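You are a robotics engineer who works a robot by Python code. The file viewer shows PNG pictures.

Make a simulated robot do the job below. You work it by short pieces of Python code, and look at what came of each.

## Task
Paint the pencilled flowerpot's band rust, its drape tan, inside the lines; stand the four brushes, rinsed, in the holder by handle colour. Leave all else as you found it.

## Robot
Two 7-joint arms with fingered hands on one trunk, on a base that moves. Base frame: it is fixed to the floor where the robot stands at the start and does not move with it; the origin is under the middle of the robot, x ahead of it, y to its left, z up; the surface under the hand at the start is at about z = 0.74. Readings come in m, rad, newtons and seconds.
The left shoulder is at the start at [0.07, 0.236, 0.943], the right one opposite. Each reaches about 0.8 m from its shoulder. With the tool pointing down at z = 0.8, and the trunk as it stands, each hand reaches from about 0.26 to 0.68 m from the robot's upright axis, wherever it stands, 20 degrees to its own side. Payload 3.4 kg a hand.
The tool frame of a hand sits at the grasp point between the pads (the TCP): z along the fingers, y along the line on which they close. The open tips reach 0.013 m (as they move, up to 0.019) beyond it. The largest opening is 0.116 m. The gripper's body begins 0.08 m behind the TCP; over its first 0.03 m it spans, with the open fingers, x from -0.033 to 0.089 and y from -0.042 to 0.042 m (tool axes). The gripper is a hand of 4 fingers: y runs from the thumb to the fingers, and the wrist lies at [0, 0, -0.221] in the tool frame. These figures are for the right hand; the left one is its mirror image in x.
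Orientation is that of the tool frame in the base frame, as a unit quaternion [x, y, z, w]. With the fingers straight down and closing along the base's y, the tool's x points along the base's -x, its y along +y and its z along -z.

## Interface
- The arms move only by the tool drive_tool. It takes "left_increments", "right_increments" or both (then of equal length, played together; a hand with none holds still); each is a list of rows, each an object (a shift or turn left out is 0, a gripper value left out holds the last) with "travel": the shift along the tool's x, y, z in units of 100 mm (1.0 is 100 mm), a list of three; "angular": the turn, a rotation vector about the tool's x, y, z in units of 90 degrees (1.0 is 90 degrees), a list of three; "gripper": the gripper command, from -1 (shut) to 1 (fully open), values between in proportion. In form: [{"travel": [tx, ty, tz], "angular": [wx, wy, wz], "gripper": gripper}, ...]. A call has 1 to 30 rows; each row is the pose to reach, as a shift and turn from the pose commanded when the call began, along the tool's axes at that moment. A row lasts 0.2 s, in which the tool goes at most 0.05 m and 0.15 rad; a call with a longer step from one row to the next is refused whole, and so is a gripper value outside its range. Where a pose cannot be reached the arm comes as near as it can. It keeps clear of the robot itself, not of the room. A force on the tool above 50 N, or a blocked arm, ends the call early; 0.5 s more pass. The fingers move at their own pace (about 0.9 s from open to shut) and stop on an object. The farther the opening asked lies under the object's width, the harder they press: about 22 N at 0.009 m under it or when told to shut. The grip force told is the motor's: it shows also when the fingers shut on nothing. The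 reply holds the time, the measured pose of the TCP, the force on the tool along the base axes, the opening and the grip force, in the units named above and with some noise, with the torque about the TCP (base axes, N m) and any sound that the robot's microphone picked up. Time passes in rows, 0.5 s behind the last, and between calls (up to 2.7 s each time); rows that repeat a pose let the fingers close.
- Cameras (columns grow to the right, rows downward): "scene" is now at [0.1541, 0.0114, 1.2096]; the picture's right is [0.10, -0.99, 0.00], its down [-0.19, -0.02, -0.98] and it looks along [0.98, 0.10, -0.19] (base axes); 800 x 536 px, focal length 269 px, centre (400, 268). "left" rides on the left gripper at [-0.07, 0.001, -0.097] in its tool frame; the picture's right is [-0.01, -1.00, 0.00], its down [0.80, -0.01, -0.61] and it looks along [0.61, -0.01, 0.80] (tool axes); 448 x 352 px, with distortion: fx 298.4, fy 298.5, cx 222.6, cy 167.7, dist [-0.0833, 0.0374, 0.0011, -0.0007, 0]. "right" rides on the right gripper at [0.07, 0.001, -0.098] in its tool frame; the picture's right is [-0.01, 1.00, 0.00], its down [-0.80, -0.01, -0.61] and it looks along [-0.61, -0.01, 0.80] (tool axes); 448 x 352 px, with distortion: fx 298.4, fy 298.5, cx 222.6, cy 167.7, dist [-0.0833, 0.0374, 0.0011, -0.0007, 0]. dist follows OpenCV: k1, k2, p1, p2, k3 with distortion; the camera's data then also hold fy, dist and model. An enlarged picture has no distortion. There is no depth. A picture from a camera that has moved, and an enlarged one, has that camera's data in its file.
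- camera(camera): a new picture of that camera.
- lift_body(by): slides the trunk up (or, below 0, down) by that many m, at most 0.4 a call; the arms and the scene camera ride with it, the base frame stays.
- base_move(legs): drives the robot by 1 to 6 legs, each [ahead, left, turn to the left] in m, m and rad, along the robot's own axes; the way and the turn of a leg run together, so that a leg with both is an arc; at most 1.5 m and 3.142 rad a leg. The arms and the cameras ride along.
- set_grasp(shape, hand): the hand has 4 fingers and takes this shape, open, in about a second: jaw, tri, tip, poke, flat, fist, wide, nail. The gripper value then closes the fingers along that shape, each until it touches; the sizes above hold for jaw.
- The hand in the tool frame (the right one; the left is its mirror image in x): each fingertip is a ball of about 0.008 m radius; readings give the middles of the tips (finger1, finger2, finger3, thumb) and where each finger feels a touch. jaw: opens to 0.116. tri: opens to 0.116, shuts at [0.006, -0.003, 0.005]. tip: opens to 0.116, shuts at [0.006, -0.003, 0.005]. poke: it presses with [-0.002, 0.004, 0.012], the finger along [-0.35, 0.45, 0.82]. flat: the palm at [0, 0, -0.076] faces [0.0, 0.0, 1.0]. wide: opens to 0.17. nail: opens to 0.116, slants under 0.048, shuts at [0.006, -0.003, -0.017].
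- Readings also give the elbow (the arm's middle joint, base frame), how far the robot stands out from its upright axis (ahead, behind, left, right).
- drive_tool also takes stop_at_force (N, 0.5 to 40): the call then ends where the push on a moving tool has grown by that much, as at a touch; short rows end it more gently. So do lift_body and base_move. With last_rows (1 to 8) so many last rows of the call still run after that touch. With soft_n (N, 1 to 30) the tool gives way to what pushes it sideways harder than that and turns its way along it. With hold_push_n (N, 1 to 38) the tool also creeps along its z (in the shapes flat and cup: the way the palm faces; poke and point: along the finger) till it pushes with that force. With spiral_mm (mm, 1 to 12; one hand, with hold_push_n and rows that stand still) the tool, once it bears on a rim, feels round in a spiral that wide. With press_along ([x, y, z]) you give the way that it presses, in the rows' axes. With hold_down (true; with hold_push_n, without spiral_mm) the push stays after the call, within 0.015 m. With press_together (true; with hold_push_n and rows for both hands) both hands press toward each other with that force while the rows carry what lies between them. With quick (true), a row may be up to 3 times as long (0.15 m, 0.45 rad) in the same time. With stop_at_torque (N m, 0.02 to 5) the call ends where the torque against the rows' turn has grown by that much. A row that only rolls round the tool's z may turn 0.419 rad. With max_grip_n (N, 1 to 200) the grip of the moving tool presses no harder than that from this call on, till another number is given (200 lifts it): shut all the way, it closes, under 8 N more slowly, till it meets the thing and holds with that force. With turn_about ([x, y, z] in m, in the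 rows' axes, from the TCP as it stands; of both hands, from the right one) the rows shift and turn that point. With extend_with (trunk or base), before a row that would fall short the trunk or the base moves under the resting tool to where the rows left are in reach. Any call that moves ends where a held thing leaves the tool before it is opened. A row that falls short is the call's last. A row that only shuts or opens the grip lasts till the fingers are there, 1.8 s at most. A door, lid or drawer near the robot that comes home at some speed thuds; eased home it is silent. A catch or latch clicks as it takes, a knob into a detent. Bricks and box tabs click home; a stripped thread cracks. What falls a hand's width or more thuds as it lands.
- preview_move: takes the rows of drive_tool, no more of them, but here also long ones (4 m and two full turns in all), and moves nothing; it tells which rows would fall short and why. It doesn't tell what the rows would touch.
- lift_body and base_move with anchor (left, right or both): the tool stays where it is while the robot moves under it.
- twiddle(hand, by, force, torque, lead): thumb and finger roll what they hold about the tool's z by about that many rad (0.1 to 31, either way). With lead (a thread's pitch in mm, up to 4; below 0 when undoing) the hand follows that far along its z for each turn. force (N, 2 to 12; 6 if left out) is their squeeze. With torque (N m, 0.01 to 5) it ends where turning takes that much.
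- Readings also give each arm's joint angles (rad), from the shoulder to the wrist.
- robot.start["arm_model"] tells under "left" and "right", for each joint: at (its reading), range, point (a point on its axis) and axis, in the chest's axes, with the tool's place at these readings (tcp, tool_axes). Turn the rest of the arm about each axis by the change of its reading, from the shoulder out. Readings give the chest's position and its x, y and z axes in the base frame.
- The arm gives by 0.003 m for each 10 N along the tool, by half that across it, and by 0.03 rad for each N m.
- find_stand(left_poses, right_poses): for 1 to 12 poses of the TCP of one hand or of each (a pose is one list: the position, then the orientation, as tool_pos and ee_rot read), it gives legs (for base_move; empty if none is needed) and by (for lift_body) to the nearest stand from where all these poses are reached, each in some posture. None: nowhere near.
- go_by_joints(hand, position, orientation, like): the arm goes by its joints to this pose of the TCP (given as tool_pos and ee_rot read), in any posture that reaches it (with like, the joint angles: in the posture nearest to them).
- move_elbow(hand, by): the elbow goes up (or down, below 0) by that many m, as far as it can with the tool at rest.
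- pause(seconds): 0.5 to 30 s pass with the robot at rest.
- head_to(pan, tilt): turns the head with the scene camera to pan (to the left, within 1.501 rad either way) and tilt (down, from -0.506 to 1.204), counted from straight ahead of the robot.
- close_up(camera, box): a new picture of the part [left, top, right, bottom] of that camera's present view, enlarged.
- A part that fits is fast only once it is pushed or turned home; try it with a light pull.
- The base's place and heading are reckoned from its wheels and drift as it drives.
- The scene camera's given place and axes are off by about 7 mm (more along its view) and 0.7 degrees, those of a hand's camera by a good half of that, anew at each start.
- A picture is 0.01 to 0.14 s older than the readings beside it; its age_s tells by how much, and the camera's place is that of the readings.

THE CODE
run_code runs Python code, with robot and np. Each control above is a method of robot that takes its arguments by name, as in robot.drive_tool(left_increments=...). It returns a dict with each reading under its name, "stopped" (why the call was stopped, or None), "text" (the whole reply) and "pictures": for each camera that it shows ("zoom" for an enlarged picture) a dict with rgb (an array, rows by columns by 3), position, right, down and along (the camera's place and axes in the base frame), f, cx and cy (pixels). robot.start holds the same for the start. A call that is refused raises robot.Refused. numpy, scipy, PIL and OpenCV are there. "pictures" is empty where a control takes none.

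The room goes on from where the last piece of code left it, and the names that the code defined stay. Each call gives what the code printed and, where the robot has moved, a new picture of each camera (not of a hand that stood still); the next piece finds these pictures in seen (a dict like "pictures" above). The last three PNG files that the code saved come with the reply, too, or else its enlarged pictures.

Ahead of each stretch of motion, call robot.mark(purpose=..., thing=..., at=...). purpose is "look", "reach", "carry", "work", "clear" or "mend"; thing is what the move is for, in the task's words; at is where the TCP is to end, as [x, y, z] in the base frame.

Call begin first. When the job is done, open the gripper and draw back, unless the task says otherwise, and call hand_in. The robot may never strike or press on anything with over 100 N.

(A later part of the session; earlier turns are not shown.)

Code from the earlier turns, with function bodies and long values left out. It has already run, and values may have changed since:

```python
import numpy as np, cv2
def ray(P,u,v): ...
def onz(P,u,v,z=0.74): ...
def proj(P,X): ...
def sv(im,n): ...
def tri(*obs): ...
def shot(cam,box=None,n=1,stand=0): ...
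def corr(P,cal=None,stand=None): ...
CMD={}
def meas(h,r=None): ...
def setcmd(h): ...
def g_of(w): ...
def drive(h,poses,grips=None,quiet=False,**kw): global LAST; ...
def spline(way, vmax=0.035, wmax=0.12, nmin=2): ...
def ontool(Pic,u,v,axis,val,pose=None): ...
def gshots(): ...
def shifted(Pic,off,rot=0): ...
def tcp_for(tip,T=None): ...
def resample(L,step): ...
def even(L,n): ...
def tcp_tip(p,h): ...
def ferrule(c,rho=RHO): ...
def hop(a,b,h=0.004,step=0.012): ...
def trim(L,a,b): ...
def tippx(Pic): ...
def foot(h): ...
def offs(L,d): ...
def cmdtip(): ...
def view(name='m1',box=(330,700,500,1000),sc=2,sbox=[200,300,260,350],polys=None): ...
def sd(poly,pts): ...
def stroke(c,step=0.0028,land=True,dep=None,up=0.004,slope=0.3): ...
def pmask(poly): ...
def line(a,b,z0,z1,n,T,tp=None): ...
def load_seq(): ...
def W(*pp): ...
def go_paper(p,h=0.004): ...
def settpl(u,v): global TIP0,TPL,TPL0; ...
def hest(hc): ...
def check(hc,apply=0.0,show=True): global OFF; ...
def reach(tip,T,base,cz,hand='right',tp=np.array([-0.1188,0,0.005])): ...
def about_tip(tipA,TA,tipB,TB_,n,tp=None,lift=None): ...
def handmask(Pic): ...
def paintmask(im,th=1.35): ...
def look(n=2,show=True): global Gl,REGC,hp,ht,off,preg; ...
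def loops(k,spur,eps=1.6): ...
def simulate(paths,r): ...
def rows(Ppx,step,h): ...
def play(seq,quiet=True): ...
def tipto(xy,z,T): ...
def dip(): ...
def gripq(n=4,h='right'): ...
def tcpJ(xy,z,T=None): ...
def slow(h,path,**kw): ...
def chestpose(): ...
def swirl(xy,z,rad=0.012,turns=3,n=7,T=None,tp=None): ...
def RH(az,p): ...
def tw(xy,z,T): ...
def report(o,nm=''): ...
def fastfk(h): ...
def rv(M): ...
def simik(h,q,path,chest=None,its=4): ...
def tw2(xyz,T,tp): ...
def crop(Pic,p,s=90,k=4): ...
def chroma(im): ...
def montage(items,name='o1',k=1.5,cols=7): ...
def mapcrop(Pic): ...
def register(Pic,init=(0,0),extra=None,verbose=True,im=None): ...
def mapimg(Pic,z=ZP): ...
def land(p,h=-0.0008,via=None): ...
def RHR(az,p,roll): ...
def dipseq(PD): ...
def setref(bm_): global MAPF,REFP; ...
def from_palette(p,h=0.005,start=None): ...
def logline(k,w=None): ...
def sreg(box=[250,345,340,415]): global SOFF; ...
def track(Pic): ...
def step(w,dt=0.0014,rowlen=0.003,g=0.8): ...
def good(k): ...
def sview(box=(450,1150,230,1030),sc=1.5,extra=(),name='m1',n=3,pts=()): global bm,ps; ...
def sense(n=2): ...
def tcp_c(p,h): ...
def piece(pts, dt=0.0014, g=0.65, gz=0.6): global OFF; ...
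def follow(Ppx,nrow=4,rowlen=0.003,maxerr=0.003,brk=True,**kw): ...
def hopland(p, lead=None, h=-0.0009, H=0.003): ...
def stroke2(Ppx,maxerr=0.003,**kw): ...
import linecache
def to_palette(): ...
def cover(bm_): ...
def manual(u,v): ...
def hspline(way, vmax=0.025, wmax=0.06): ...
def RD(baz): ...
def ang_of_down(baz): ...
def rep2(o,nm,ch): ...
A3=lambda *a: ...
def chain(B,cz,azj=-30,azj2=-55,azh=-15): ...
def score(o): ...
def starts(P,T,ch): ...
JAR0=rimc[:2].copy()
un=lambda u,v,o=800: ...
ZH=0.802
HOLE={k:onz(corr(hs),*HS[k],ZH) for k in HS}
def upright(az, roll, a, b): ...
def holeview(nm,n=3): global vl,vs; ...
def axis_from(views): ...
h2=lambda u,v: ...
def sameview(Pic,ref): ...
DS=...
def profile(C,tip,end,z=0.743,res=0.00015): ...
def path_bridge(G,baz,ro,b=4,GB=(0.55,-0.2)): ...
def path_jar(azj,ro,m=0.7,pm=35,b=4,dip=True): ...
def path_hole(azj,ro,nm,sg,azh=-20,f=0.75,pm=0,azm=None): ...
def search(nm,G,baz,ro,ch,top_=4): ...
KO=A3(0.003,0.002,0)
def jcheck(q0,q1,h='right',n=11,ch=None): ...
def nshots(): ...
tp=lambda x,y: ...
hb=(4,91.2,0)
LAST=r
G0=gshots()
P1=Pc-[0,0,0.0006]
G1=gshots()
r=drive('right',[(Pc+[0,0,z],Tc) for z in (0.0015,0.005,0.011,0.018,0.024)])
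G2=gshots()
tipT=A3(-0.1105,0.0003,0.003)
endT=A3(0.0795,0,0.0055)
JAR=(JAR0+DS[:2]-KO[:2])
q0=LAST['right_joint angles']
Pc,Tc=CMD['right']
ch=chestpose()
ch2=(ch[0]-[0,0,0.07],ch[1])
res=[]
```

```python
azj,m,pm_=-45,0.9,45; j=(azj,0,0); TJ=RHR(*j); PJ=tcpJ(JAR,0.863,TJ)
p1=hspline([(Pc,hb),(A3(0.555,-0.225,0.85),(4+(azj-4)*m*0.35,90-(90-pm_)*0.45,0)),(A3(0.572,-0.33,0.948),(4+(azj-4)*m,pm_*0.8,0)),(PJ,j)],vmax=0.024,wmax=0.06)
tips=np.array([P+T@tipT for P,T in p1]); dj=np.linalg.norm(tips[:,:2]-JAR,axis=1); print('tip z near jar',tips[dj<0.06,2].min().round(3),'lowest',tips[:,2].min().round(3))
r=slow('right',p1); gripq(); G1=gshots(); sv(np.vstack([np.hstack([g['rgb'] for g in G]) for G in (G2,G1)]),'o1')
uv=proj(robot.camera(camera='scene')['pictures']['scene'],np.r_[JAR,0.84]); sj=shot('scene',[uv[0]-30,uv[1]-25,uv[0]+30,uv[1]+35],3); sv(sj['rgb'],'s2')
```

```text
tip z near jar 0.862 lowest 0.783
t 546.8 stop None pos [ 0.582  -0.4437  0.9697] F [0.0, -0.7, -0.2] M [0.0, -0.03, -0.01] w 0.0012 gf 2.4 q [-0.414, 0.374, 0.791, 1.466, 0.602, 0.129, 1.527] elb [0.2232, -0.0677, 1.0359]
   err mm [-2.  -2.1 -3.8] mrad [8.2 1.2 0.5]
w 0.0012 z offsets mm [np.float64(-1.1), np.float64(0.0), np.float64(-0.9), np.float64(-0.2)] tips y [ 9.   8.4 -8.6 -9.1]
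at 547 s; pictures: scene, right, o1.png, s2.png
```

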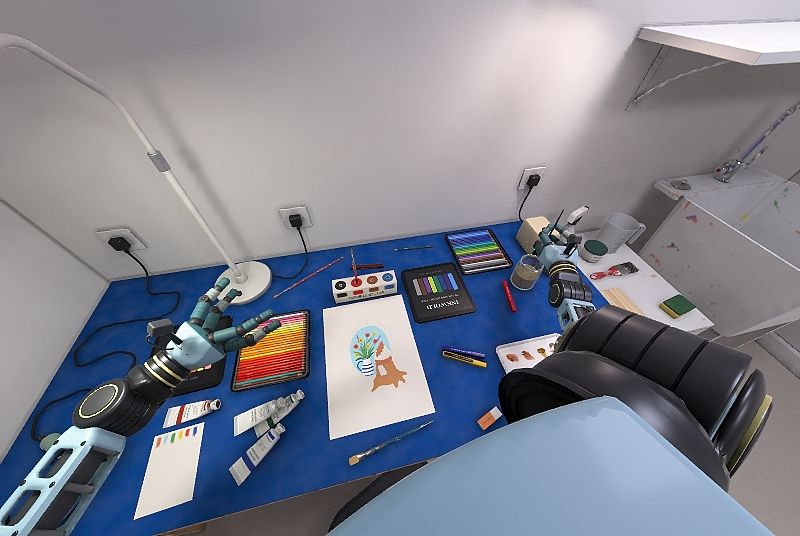

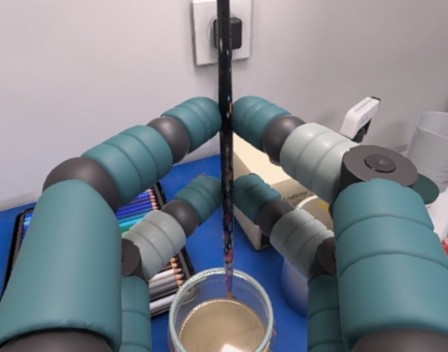

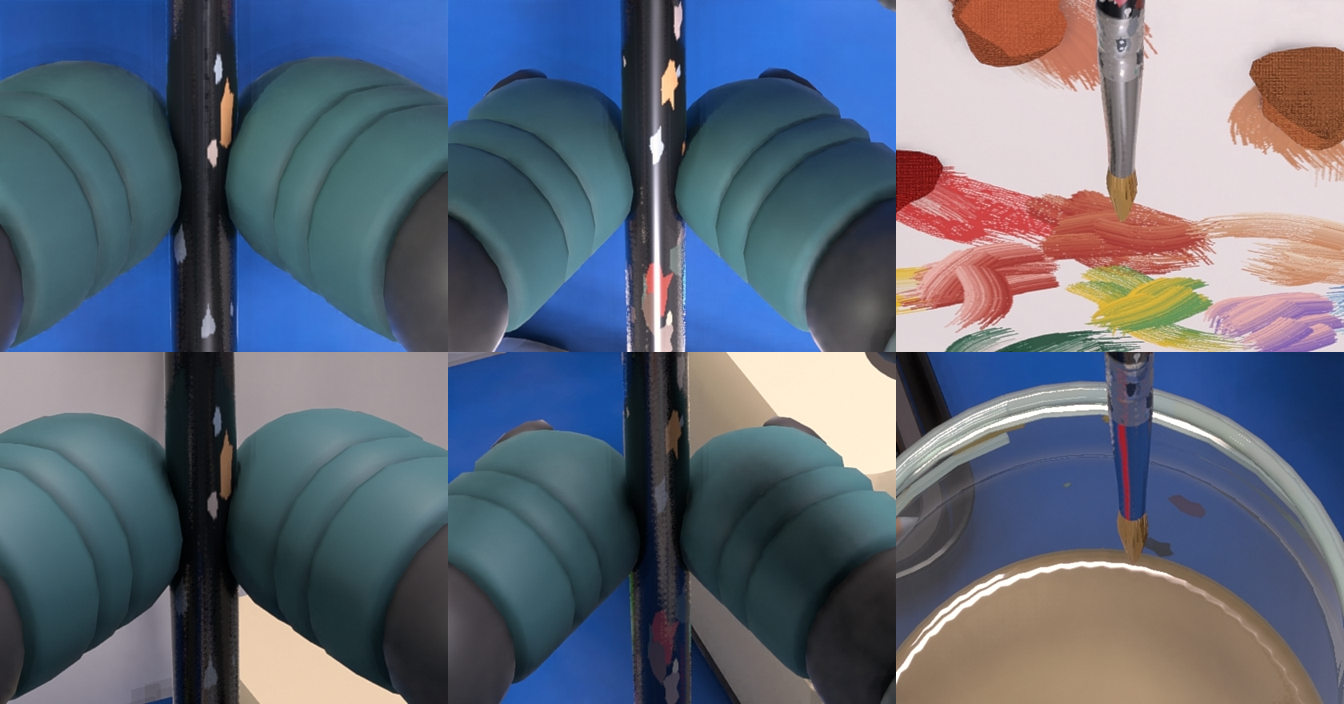

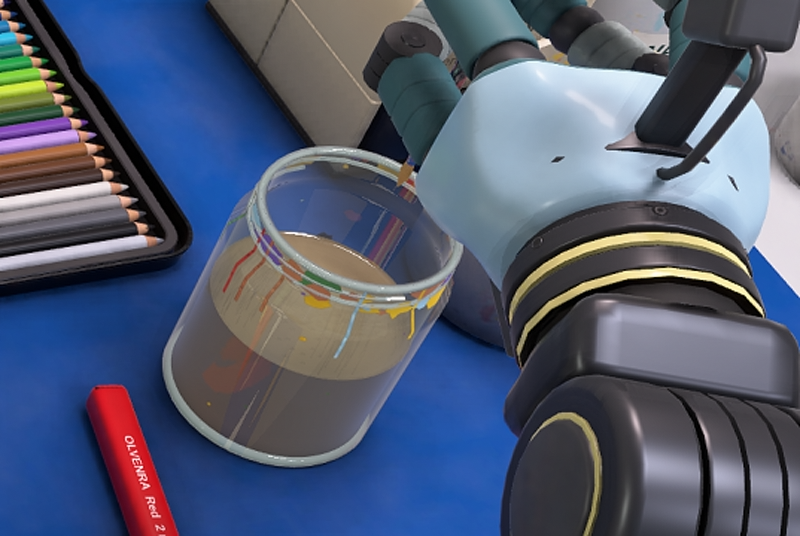

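```python
C=corr(sj); rimc=onz(C,357,222,0.84); tp3,e=tri((C,399,186),(shifted(G1[2],KO),239,210)); print(rimc,tp3,e); P,T=meas('right'); print('tip in tool',T.T@(tp3-KO-P))
dJ=np.r_[np.clip((rimc-tp3)[:2],-0.009,0.009),0]; Pc,Tc=CMD['right']; bias=P-Pc; print(dJ,bias)
robot.mark(purpose='work',thing='rinse the black brush in the jar',at=(Pc+dJ-[0,0,0.088]).tolist())
r=drive('right',[(Pc+dJ*s_-[0,0,z],Tc) for s_,z in ((0.3,0.002),(0.8,0.008),(1,0.014),(1,0.017))],quiet=True); keep=CMD['right']
c0=chestpose()[0]; r=robot.lift_body(by=-0.07); LAST=r; dz=chestpose()[0][2]-c0[2]; setcmd('left'); P,T=meas('right'); print(dz,P,r['stopped'],'tip z',(P+T@tipT)[2])
CMD['right']=(keep[0]+[0,0,dz],Tc); Pc=CMD['right'][0]; JC=(Pc+Tc@tipT)[:2]; zt=(Pc+Tc@tipT)[2]+(0.773-(P+T@tipT)[2]); print(JC,zt)
if abs(zt-0.776)<0.006:
    up=spline([(tcpJ(JC,zt),TJ),(tcpJ(JC,0.863),TJ)],vmax=0.02)
    r=slow('right',swirl(JC,zt,turns=3,n=8,rad=0.013)+up); gripq()
    G2=gshots(); sv(np.vstack([np.hstack([g['rgb'] for g in G]) for G in (G1,G2)]),'o1')
```

```text
[ 0.58953771 -0.44130117  0.84      ] [ 0.5828 -0.4403  0.8655] [0.0001, 0.0001]
tip in tool [-0.10421055  0.00107605 -0.00185572]
[ 0.00673771 -0.00100117  0.        ] [-0.0019755  -0.00208675 -0.0038    ]
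-0.06990000000000007 [ 0.5895 -0.4439  0.8819] None tip z 0.7713758718142316
[ 0.59050919 -0.44763345] 0.7721241281857683
t 556.9 stop None pos [ 0.5881 -0.4444  0.974 ] F [1.3, 0.2, 0.1] M [0.0, -0.04, 0.0] w 0.0019 gf 2.7 q [-0.375, 0.335, 0.93, 1.696, 0.595, -0.141, 1.484] elb [0.2296, -0.0579, 0.959]
   err mm [-0.5  0.9  0.5] mrad [ 8.2  1.2 -3.2]
w 0.0019 z offsets mm [np.float64(-1.4), np.float64(-1.5), np.float64(-1.0), np.float64(-0.6)] tips y [ 8.4  8.4 -8.6 -9.1]
at 557 s; pictures: scene, right, left, o1.png
```

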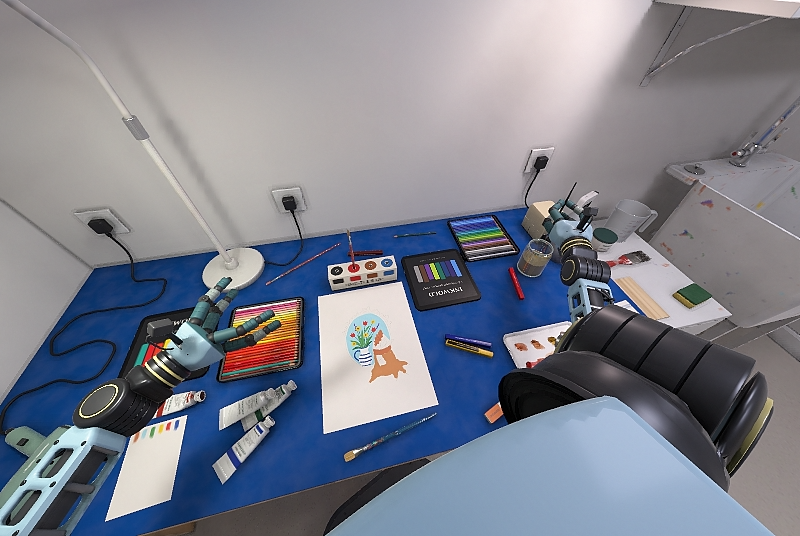

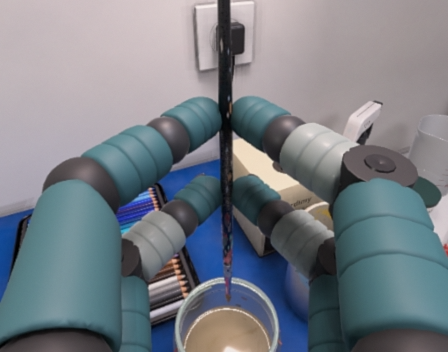

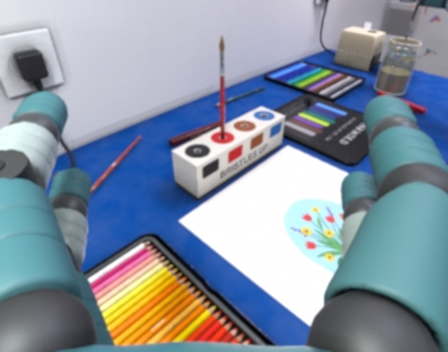

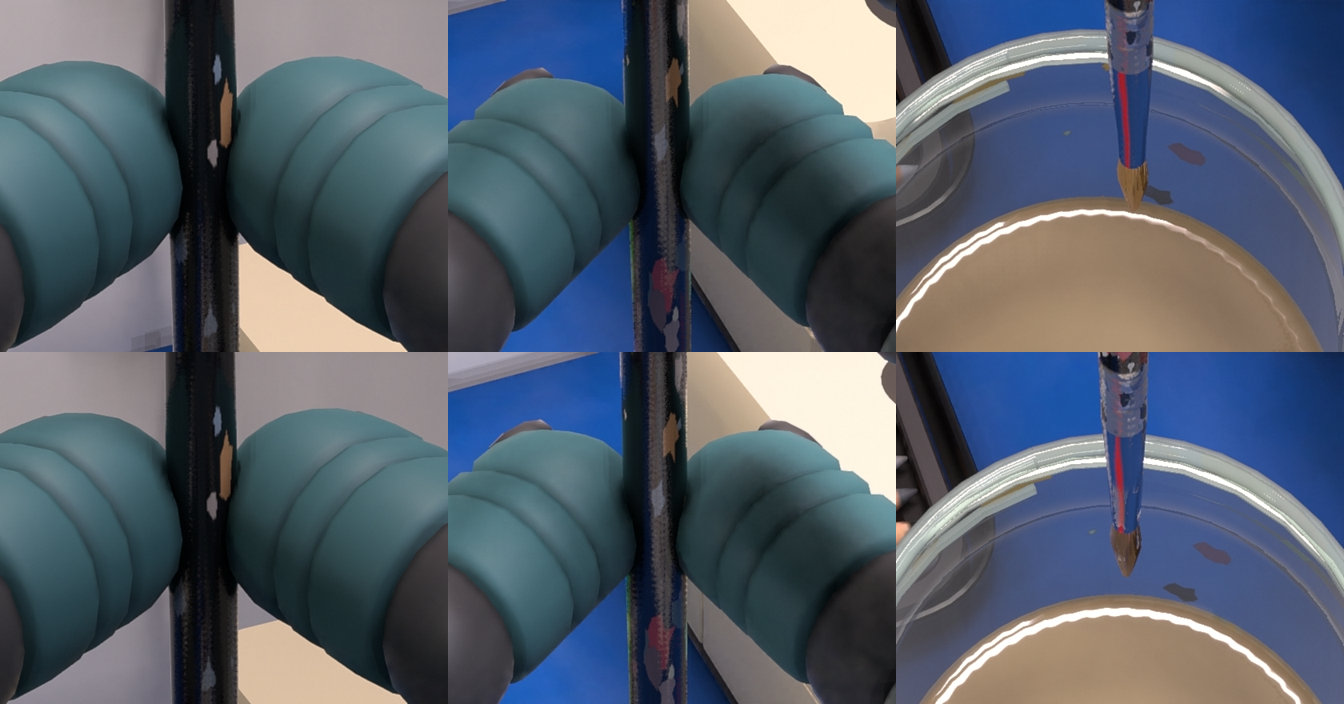

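```python
tipT=ontool(G2[2],1128-896,576-352,0,-0.1105); mid_=ontool(G2[0],203,150,2,0.004); print(tipT,mid_)
endT=mid_+(mid_-tipT)*(0.0795-mid_[0])/(mid_[0]-tipT[0]); print(endT)
hh=upright(-20,-180,tipT,endT); print(hh); TH=RHR(*hh); PH=HOLE['black']-KO+[0,0,0.013]-TH@endT; Pc=CMD['right'][0]
p3=hspline([(Pc,j),(A3(0.72,-0.14,0.975),(-35,15,-135)),(PH+[-0.05,0.0,0.035],(-20,hh[1],-178)),(PH,hh)],vmax=0.026,wmax=0.062); rep2(simik('right',LAST['right_joint angles'],p3),'',None)
# clearance to the standing red brush
def clear_to(path,xy,ztop=0.96):
    pts=np.array([(x,y,z) for x in (-0.033,0.033) for y,z in ((0.052,-0.03),(-0.052,-0.03),(0.02,0.012),(-0.02,0.012),(0.036,-0.008),(-0.036,-0.008))]+[tuple(tipT),tuple(endT),tuple(tipT/2),(0.089,0,-0.1)])
    m=1
    for P,T in path:
        X=P+pts@T.T; d=np.linalg.norm(X[:,:2]-xy[:2],axis=1); d=np.hypot(d,np.maximum(0,X[:,2]-ztop)); m=min(m,d.min())
    return m
print('clear',clear_to(p3,HOLE['red']-KO),clear_to(p3[-1:],HOLE['red']-KO))
```

```text
[-0.1105     -0.00125134  0.00091602] [ 0.01858763 -0.00271401  0.004     ]
[ 0.0795     -0.0034042   0.00545523]
(-20, np.float64(1.3684799715641265), np.float64(-179.35081859325388))
               n 61 step 0.12 margin 0.26(j4) q4 1.34..2.25 err 0.0000 elbz 0.95 end [ 0.4   0.27 -0.81  1.34 -1.14 -1.03  0.13] [ 0.43 -0.    0.96]
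clear 0.018593499870283497 0.018593499870283497
at 557 s; pictures: none, as the robot has not moved
```

```python
endT[1]+=0.0027; tipT[1]+=0.0027; PH=HOLE['black']-KO+[0,0,0.013]-TH@endT
p3=hspline([(Pc,j),(A3(0.72,-0.14,0.975),(-35,15,-135)),(PH+[-0.05,0.0,0.035],(-20,hh[1],-178)),(PH,hh)],vmax=0.0265,wmax=0.064); print(len(p3))
robot.mark(purpose='carry',thing='rinsed black brush to its hole in the holder',at=PH.tolist())
r=slow('right',p3); gripq(); holeview('black'); G3=gshots(); sv(np.vstack([np.hstack([g['rgb'] for g in G]) for G in (G2,G3)]),'o3')
```

```text
59
t 570.4 stop None pos [0.8765 0.0966 0.9003] F [0.1, 0.3, 0.4] M [0.03, 0.02, -0.07] w 0.0025 gf 3.2 q [0.4, 0.293, -0.819, 1.382, -1.11, -1.037, 0.12] elb [0.4263, -0.005, 0.9612]
   err mm [2.5 1.8 5.7] mrad [11.6 -0.9 -2.1]
w 0.0025 z offsets mm [np.float64(-2.1), np.float64(-0.9), np.float64(-1.0), np.float64(-0.6)] tips y [ 8.9  8.4 -9.4 -9. ]
at 570 s; pictures: scene, right, left, o1.png, o2.png, o3.png
```

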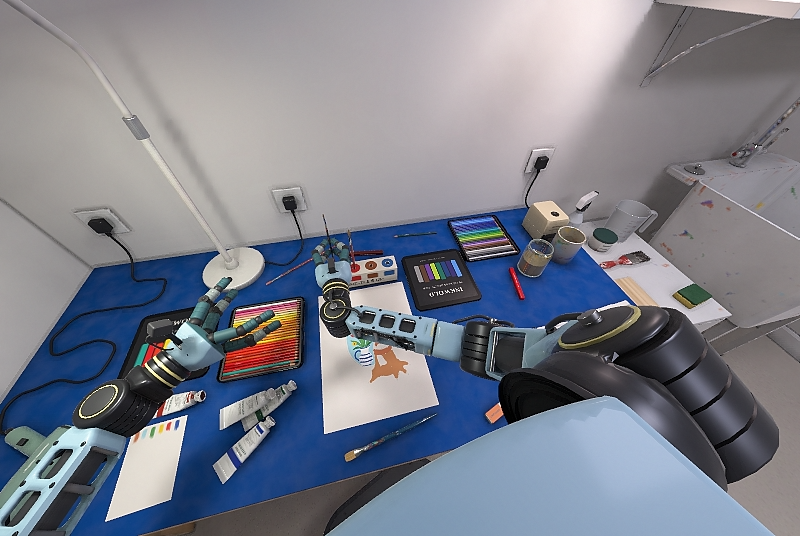

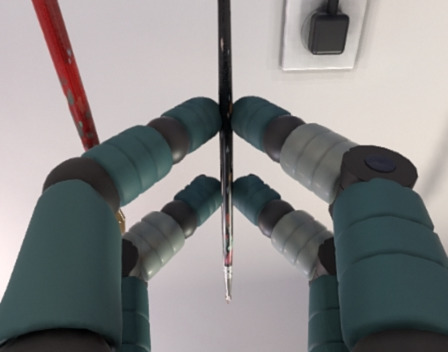

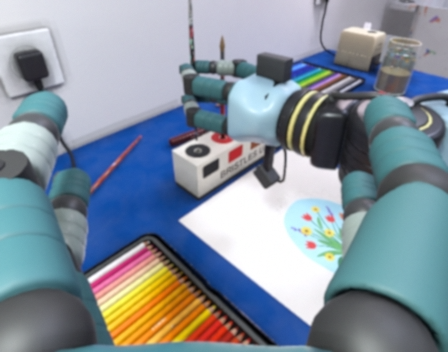

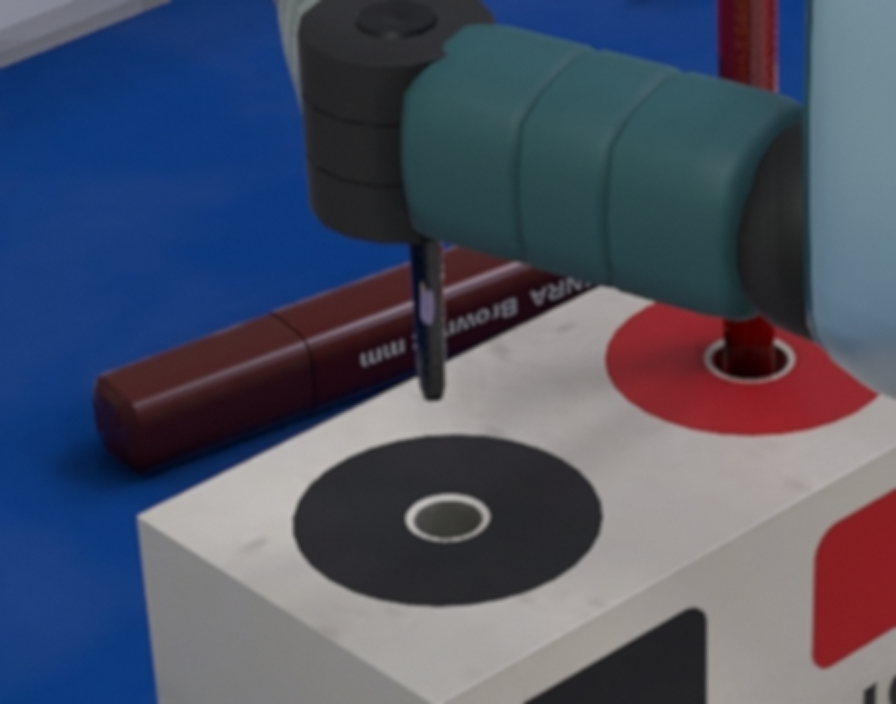

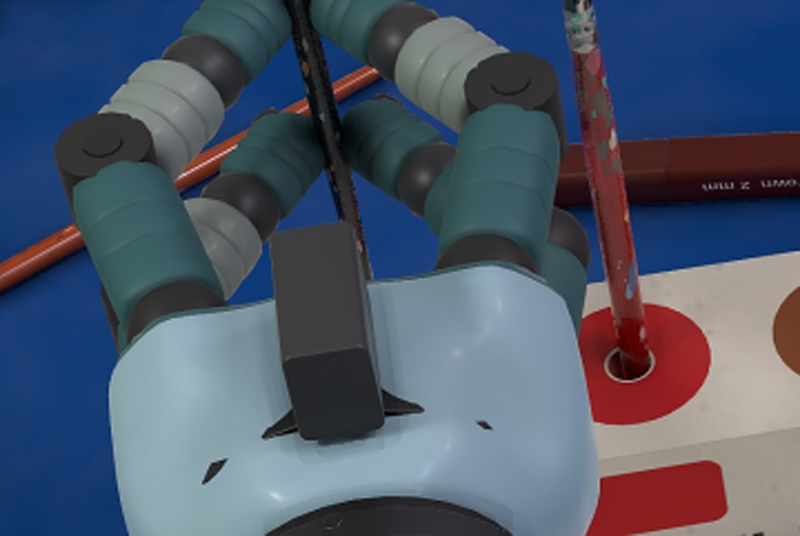

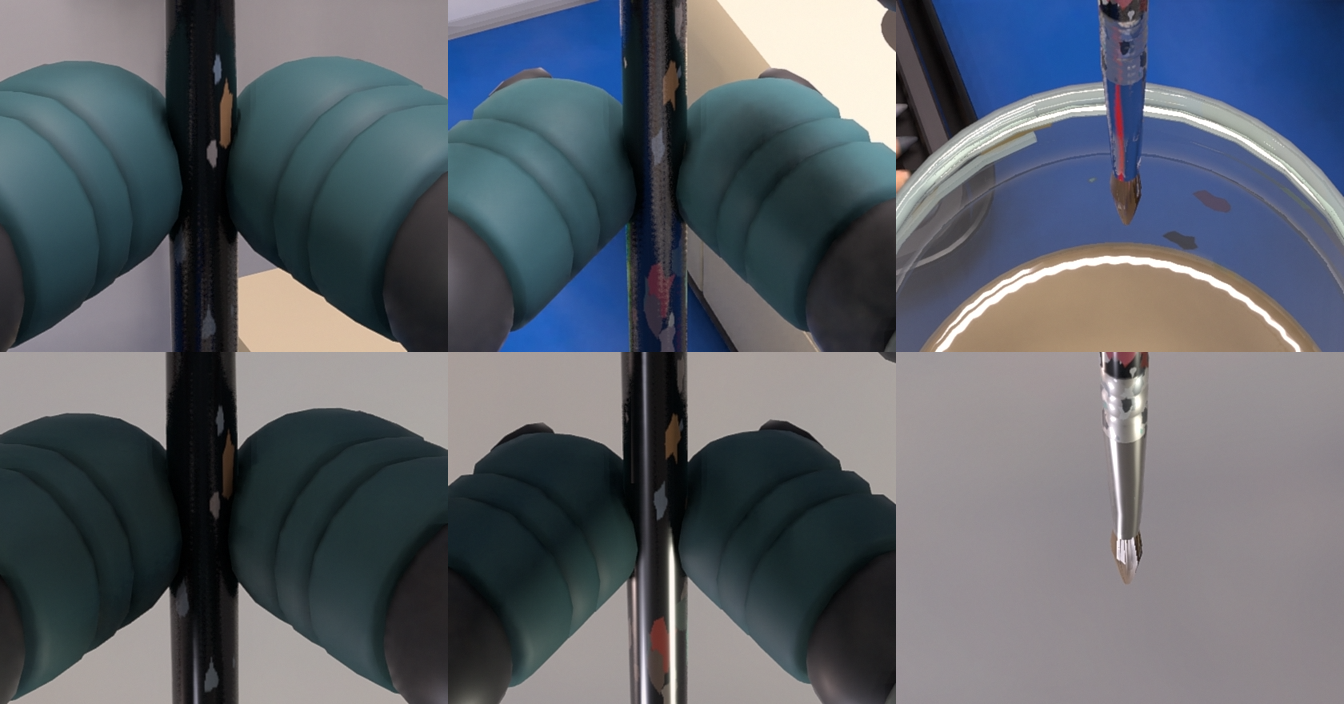

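```python
Cl=corr(vl); Cl['position']=Cl['position']+HOLE['black']-onz(Cl,*h2(448,517.5),ZH)
Cs=corr(vs); Cs['position']=Cs['position']+HOLE['red']-onz(Cs,629.5,363,ZH)
lt=shot('left',[150,0,240,70],3); st_=shot('scene',[305,205,345,232],3); sv(np.hstack([cv2.resize(lt['rgb'],None,fx=536/352,fy=536/352),st_['rgb']]),'o1')
ax=axis_from([(Cl,h2(426,250),h2(432,392)),(Cs,(304,30),(348,205))])
for z in (0.815,0.85,0.9): print(z,((ax(z)-HOLE['black'][:2])*1000).round(1))
o,d=ray(Cl,*h2(432,393)); xy=ax(0.82); t=((xy-o[:2])@d[:2])/(d[:2]@d[:2]); print('end',o+t*d)
print(CMD['right'][0],meas('right')[0],PH)
```

```text
0.815 [0.8 0.8]
0.85 [0.6 0.7]
0.9 [0.2 0.4]
end [0.88122326 0.09657289 0.81910443]
[0.8765 0.0966 0.9003] [0.8765 0.0966 0.9003] [0.87402885 0.09478405 0.89461048]
at 570 s; pictures: o1.png
```

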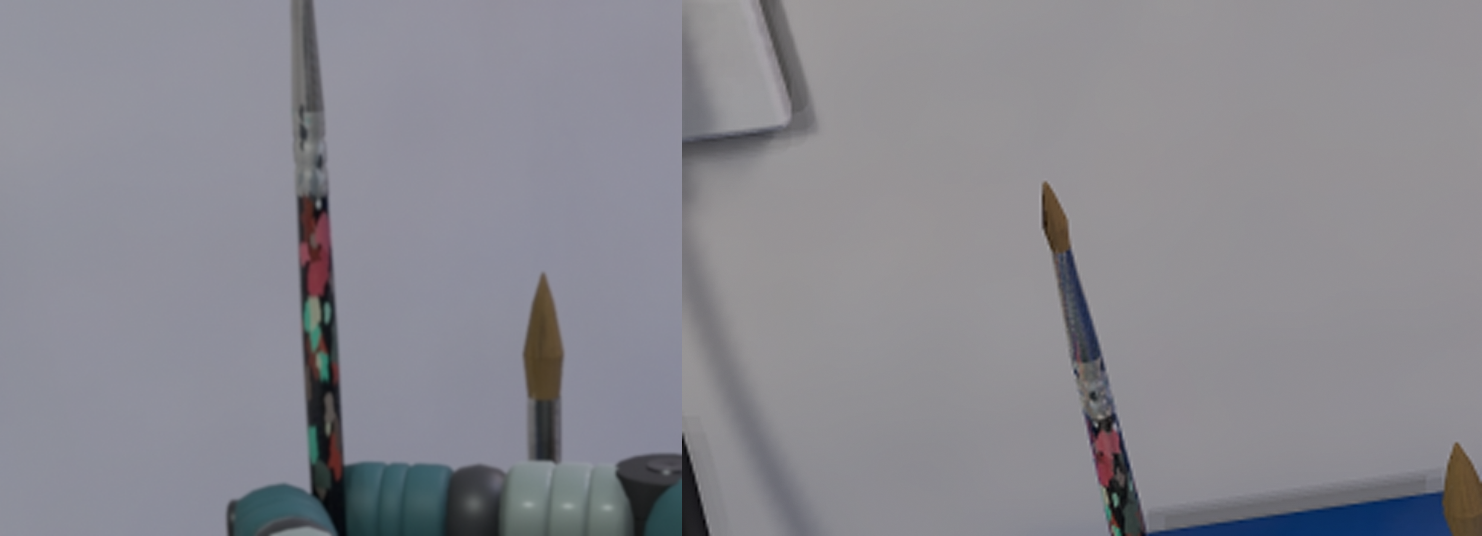

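```python
Pc,Tc=CMD['right']; d=A3(-0.0008,-0.0008,-0.0125)
robot.mark(purpose='carry',thing='black brush into its hole',at=(Pc+[-0.0008,-0.0008,-0.059]).tolist())
r=drive('right',[(Pc+d*A3(a,a,b),Tc) for a,b in ((0.4,0.2),(0.85,0.55),(1,0.87),(1,1))]); holeview('black'); gripq()
```

```text
t 571.5 stop None pos [0.8772 0.0942 0.8864] F [0.5, 0.5, 0.2] M [-0.03, -0.02, -0.03] w 0.0018 gf 3.1 q [0.398, 0.288, -0.827, 1.339, -1.138, -1.03, 0.168] elb [0.4241, -0.0031, 0.9601]
   err mm [ 1.5 -1.6 -1.4] mrad [0. 0. 0.]
w 0.0018 z offsets mm [np.float64(-1.3), np.float64(-1.6), np.float64(-1.7), np.float64(-0.5)] tips y [ 8.   8.4 -8.9 -9. ]
at 571 s; pictures: scene, right, o1.png, o2.png
```

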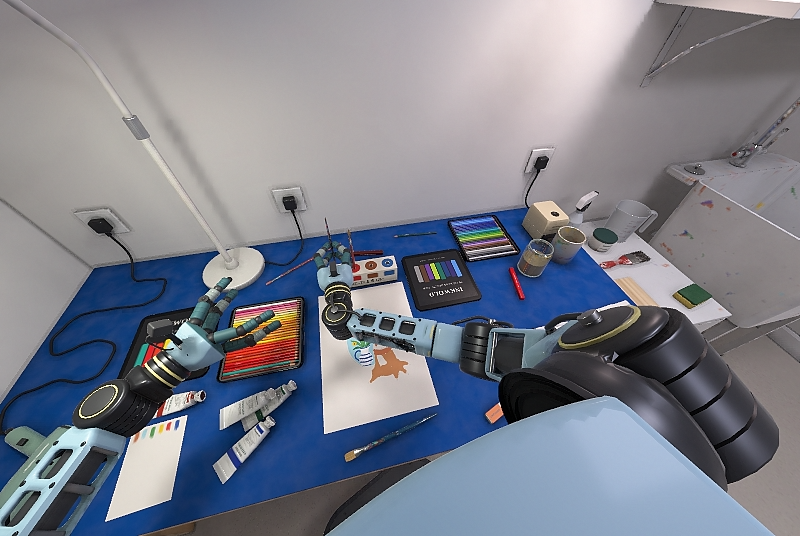

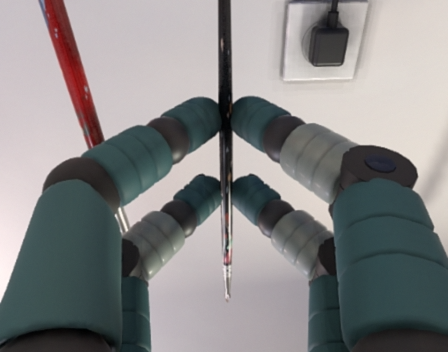

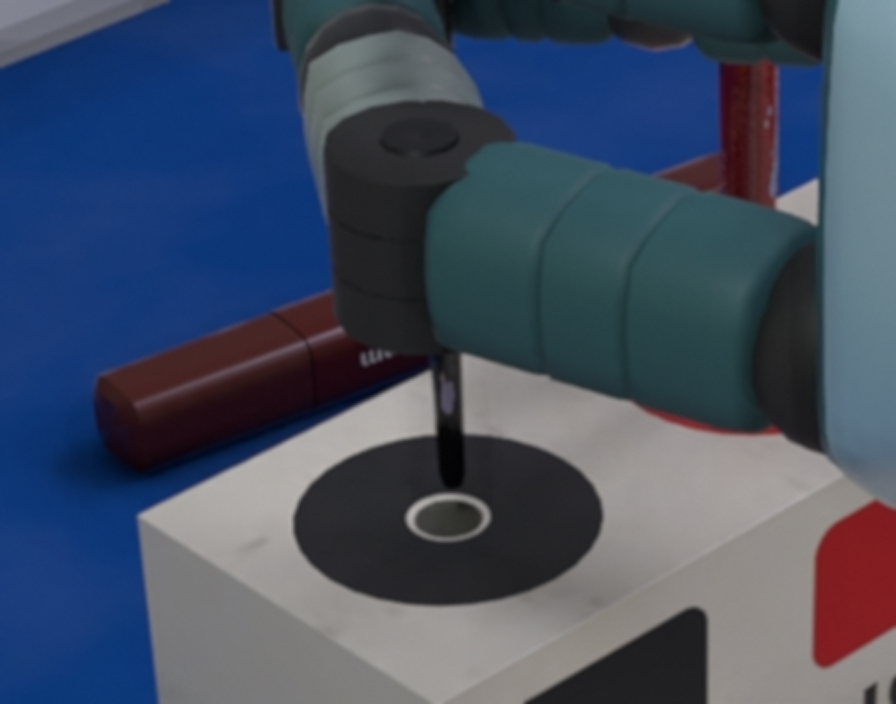

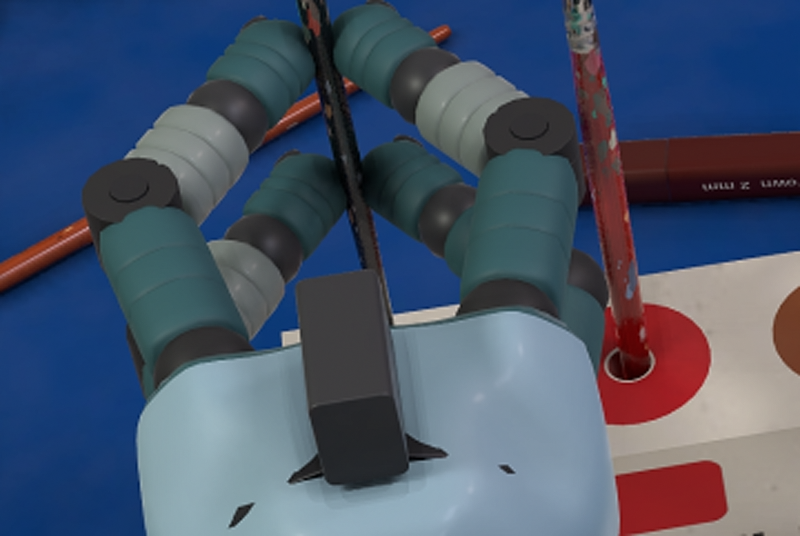

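```python
Cl=corr(vl); Cl['position']=Cl['position']+HOLE['black']-onz(Cl,*h2(448,517.5),ZH)
Cs=corr(vs); Cs['position']=Cs['position']+HOLE['red']-onz(Cs,629.5,363,ZH)
ax=axis_from([(Cl,h2(446,365),h2(452,480)),(Cs,(313,15),(369,250))]); e=ax(0.805)-HOLE['black'][:2]; print(e*1000,(ax(0.85)-HOLE['black'][:2])*1000)
if np.linalg.norm(e)<0.0024:
    Pc,Tc=CMD['right']; zs=[0.0005,0.003,0.007,0.012,0.017,0.022,0.027,0.032,0.037,0.041,0.044,0.045]
    r=drive('right',[(Pc+np.r_[-e*0.8,-z],Tc) for z in zs],stop_at_force=3); gripq(); print(r.get('sound'))
    lz=shot('left',[140,45,340,202],2); sv(cv2.resize(lz['rgb'],None,fx=2.5,fy=2.5,interpolation=cv2.INTER_CUBIC),'o1')
```

```text
[-0.55413673 -0.39606374] [-0.04344896 -1.17549403]
t 574.2 stop None pos [0.8761 0.0952 0.8427] F [-0.2, -0.3, -0.4] M [0.02, 0.01, 0.02] w 0.0018 gf 2.8 q [0.417, 0.232, -0.871, 1.136, -1.239, -1.016, 0.347] elb [0.4342, 0.0114, 0.9597]
   err mm [-0.  -0.9 -0.1] mrad [ 1.4 -0.2 -1.4]
w 0.0018 z offsets mm [np.float64(-1.0), np.float64(-1.2), np.float64(-1.3), np.float64(-0.4)] tips y [ 8.   8.4 -8.9 -9. ]
None
at 574 s; pictures: scene, right, o1.png
```

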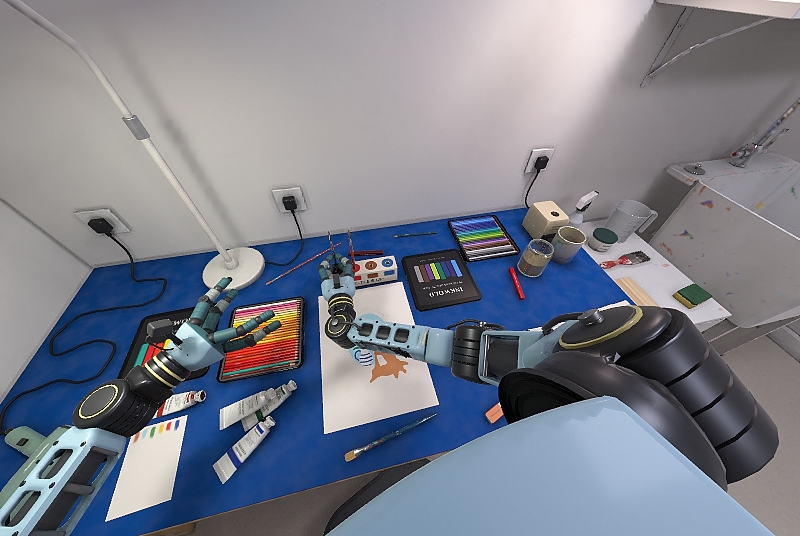

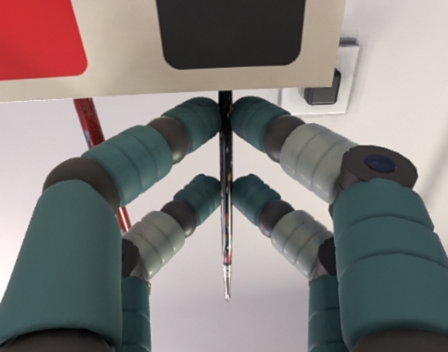

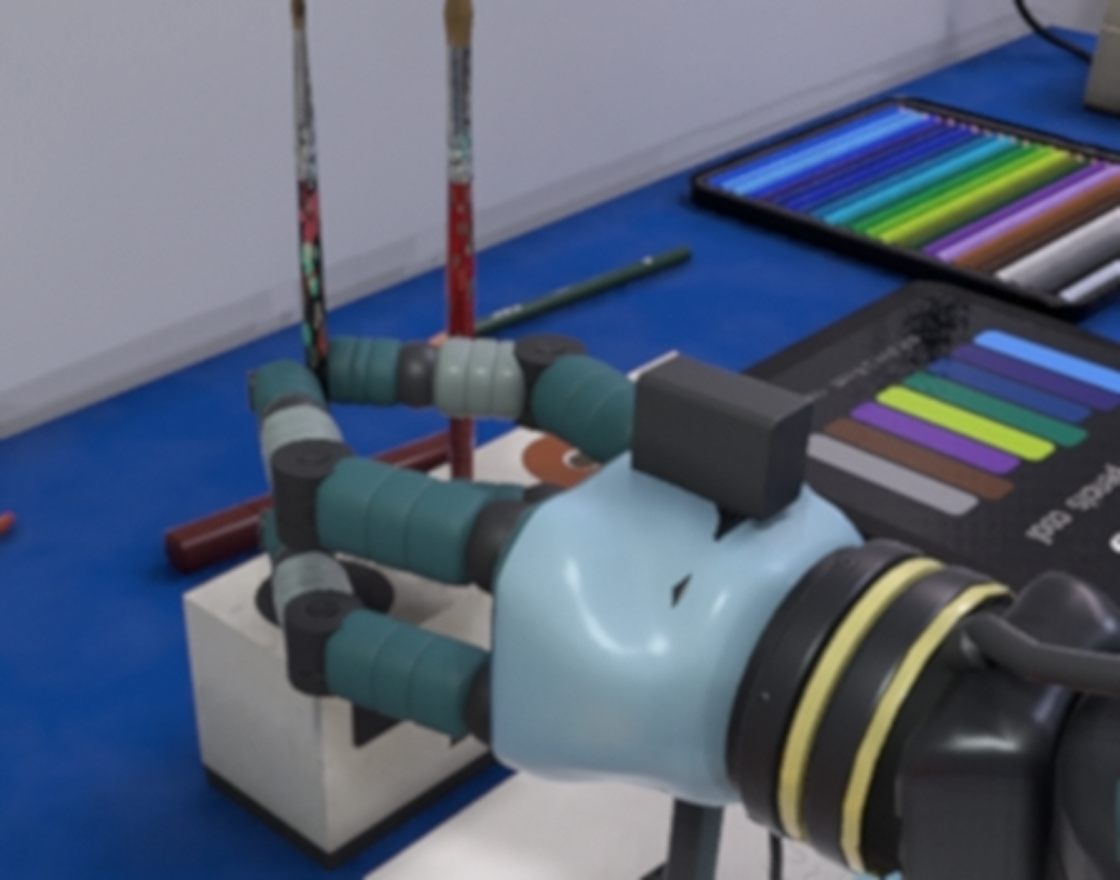

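```python
P1,Tc=CMD['right']; P1=P1-[0,0,0.001]
r=drive('right',[(P1,Tc)]*3,g_of(0.014)); print(r.get('sound'))
Pb=P1-0.06*Tc[:,2]+[0,0,0.025]
robot.mark(purpose='clear',thing='the black brush in the holder',at=Pb.tolist())
r=drive('right',spline([(P1,Tc),(P1-0.025*Tc[:,2]+[0,0,0.004],Tc),(Pb,Tc)],vmax=0.02)); print(r.get('sound'))
lz=shot('left',[140,10,340,200],2); sv(cv2.resize(lz['rgb'],None,fx=2.5,fy=2.5,interpolation=cv2.INTER_CUBIC),'o1')
bl2=shot('scene',[335,400,450,477],4); sv(bl2['rgb'],'s2')
```

```text
t 575.5 stop None pos [0.8753 0.0938 0.842 ] F [-1.2, 0.7, -0.2] M [-0.01, -0.03, 0.03] w 0.0133 gf 0.2 q [0.415, 0.236, -0.871, 1.14, -1.239, -1.016, 0.349] elb [0.4314, 0.0122, 0.9584]
   err mm [-0.8 -2.3  0.2] mrad [0. 0. 0.]
None
t 577.2 stop None pos [0.8199 0.1158 0.8669] F [0.9, -0.4, -0.6] M [-0.03, -0.01, 0.02] w 0.0132 gf 0.0 q [0.276, 0.312, -0.894, 1.459, -1.201, -1.145, 0.19] elb [0.3969, -0.0153, 0.9491]
   err mm [ 0.1 -0.9 -1.5] mrad [1.6 1.1 1.6]
None
at 577 s; pictures: scene, right, o1.png, s2.png
```

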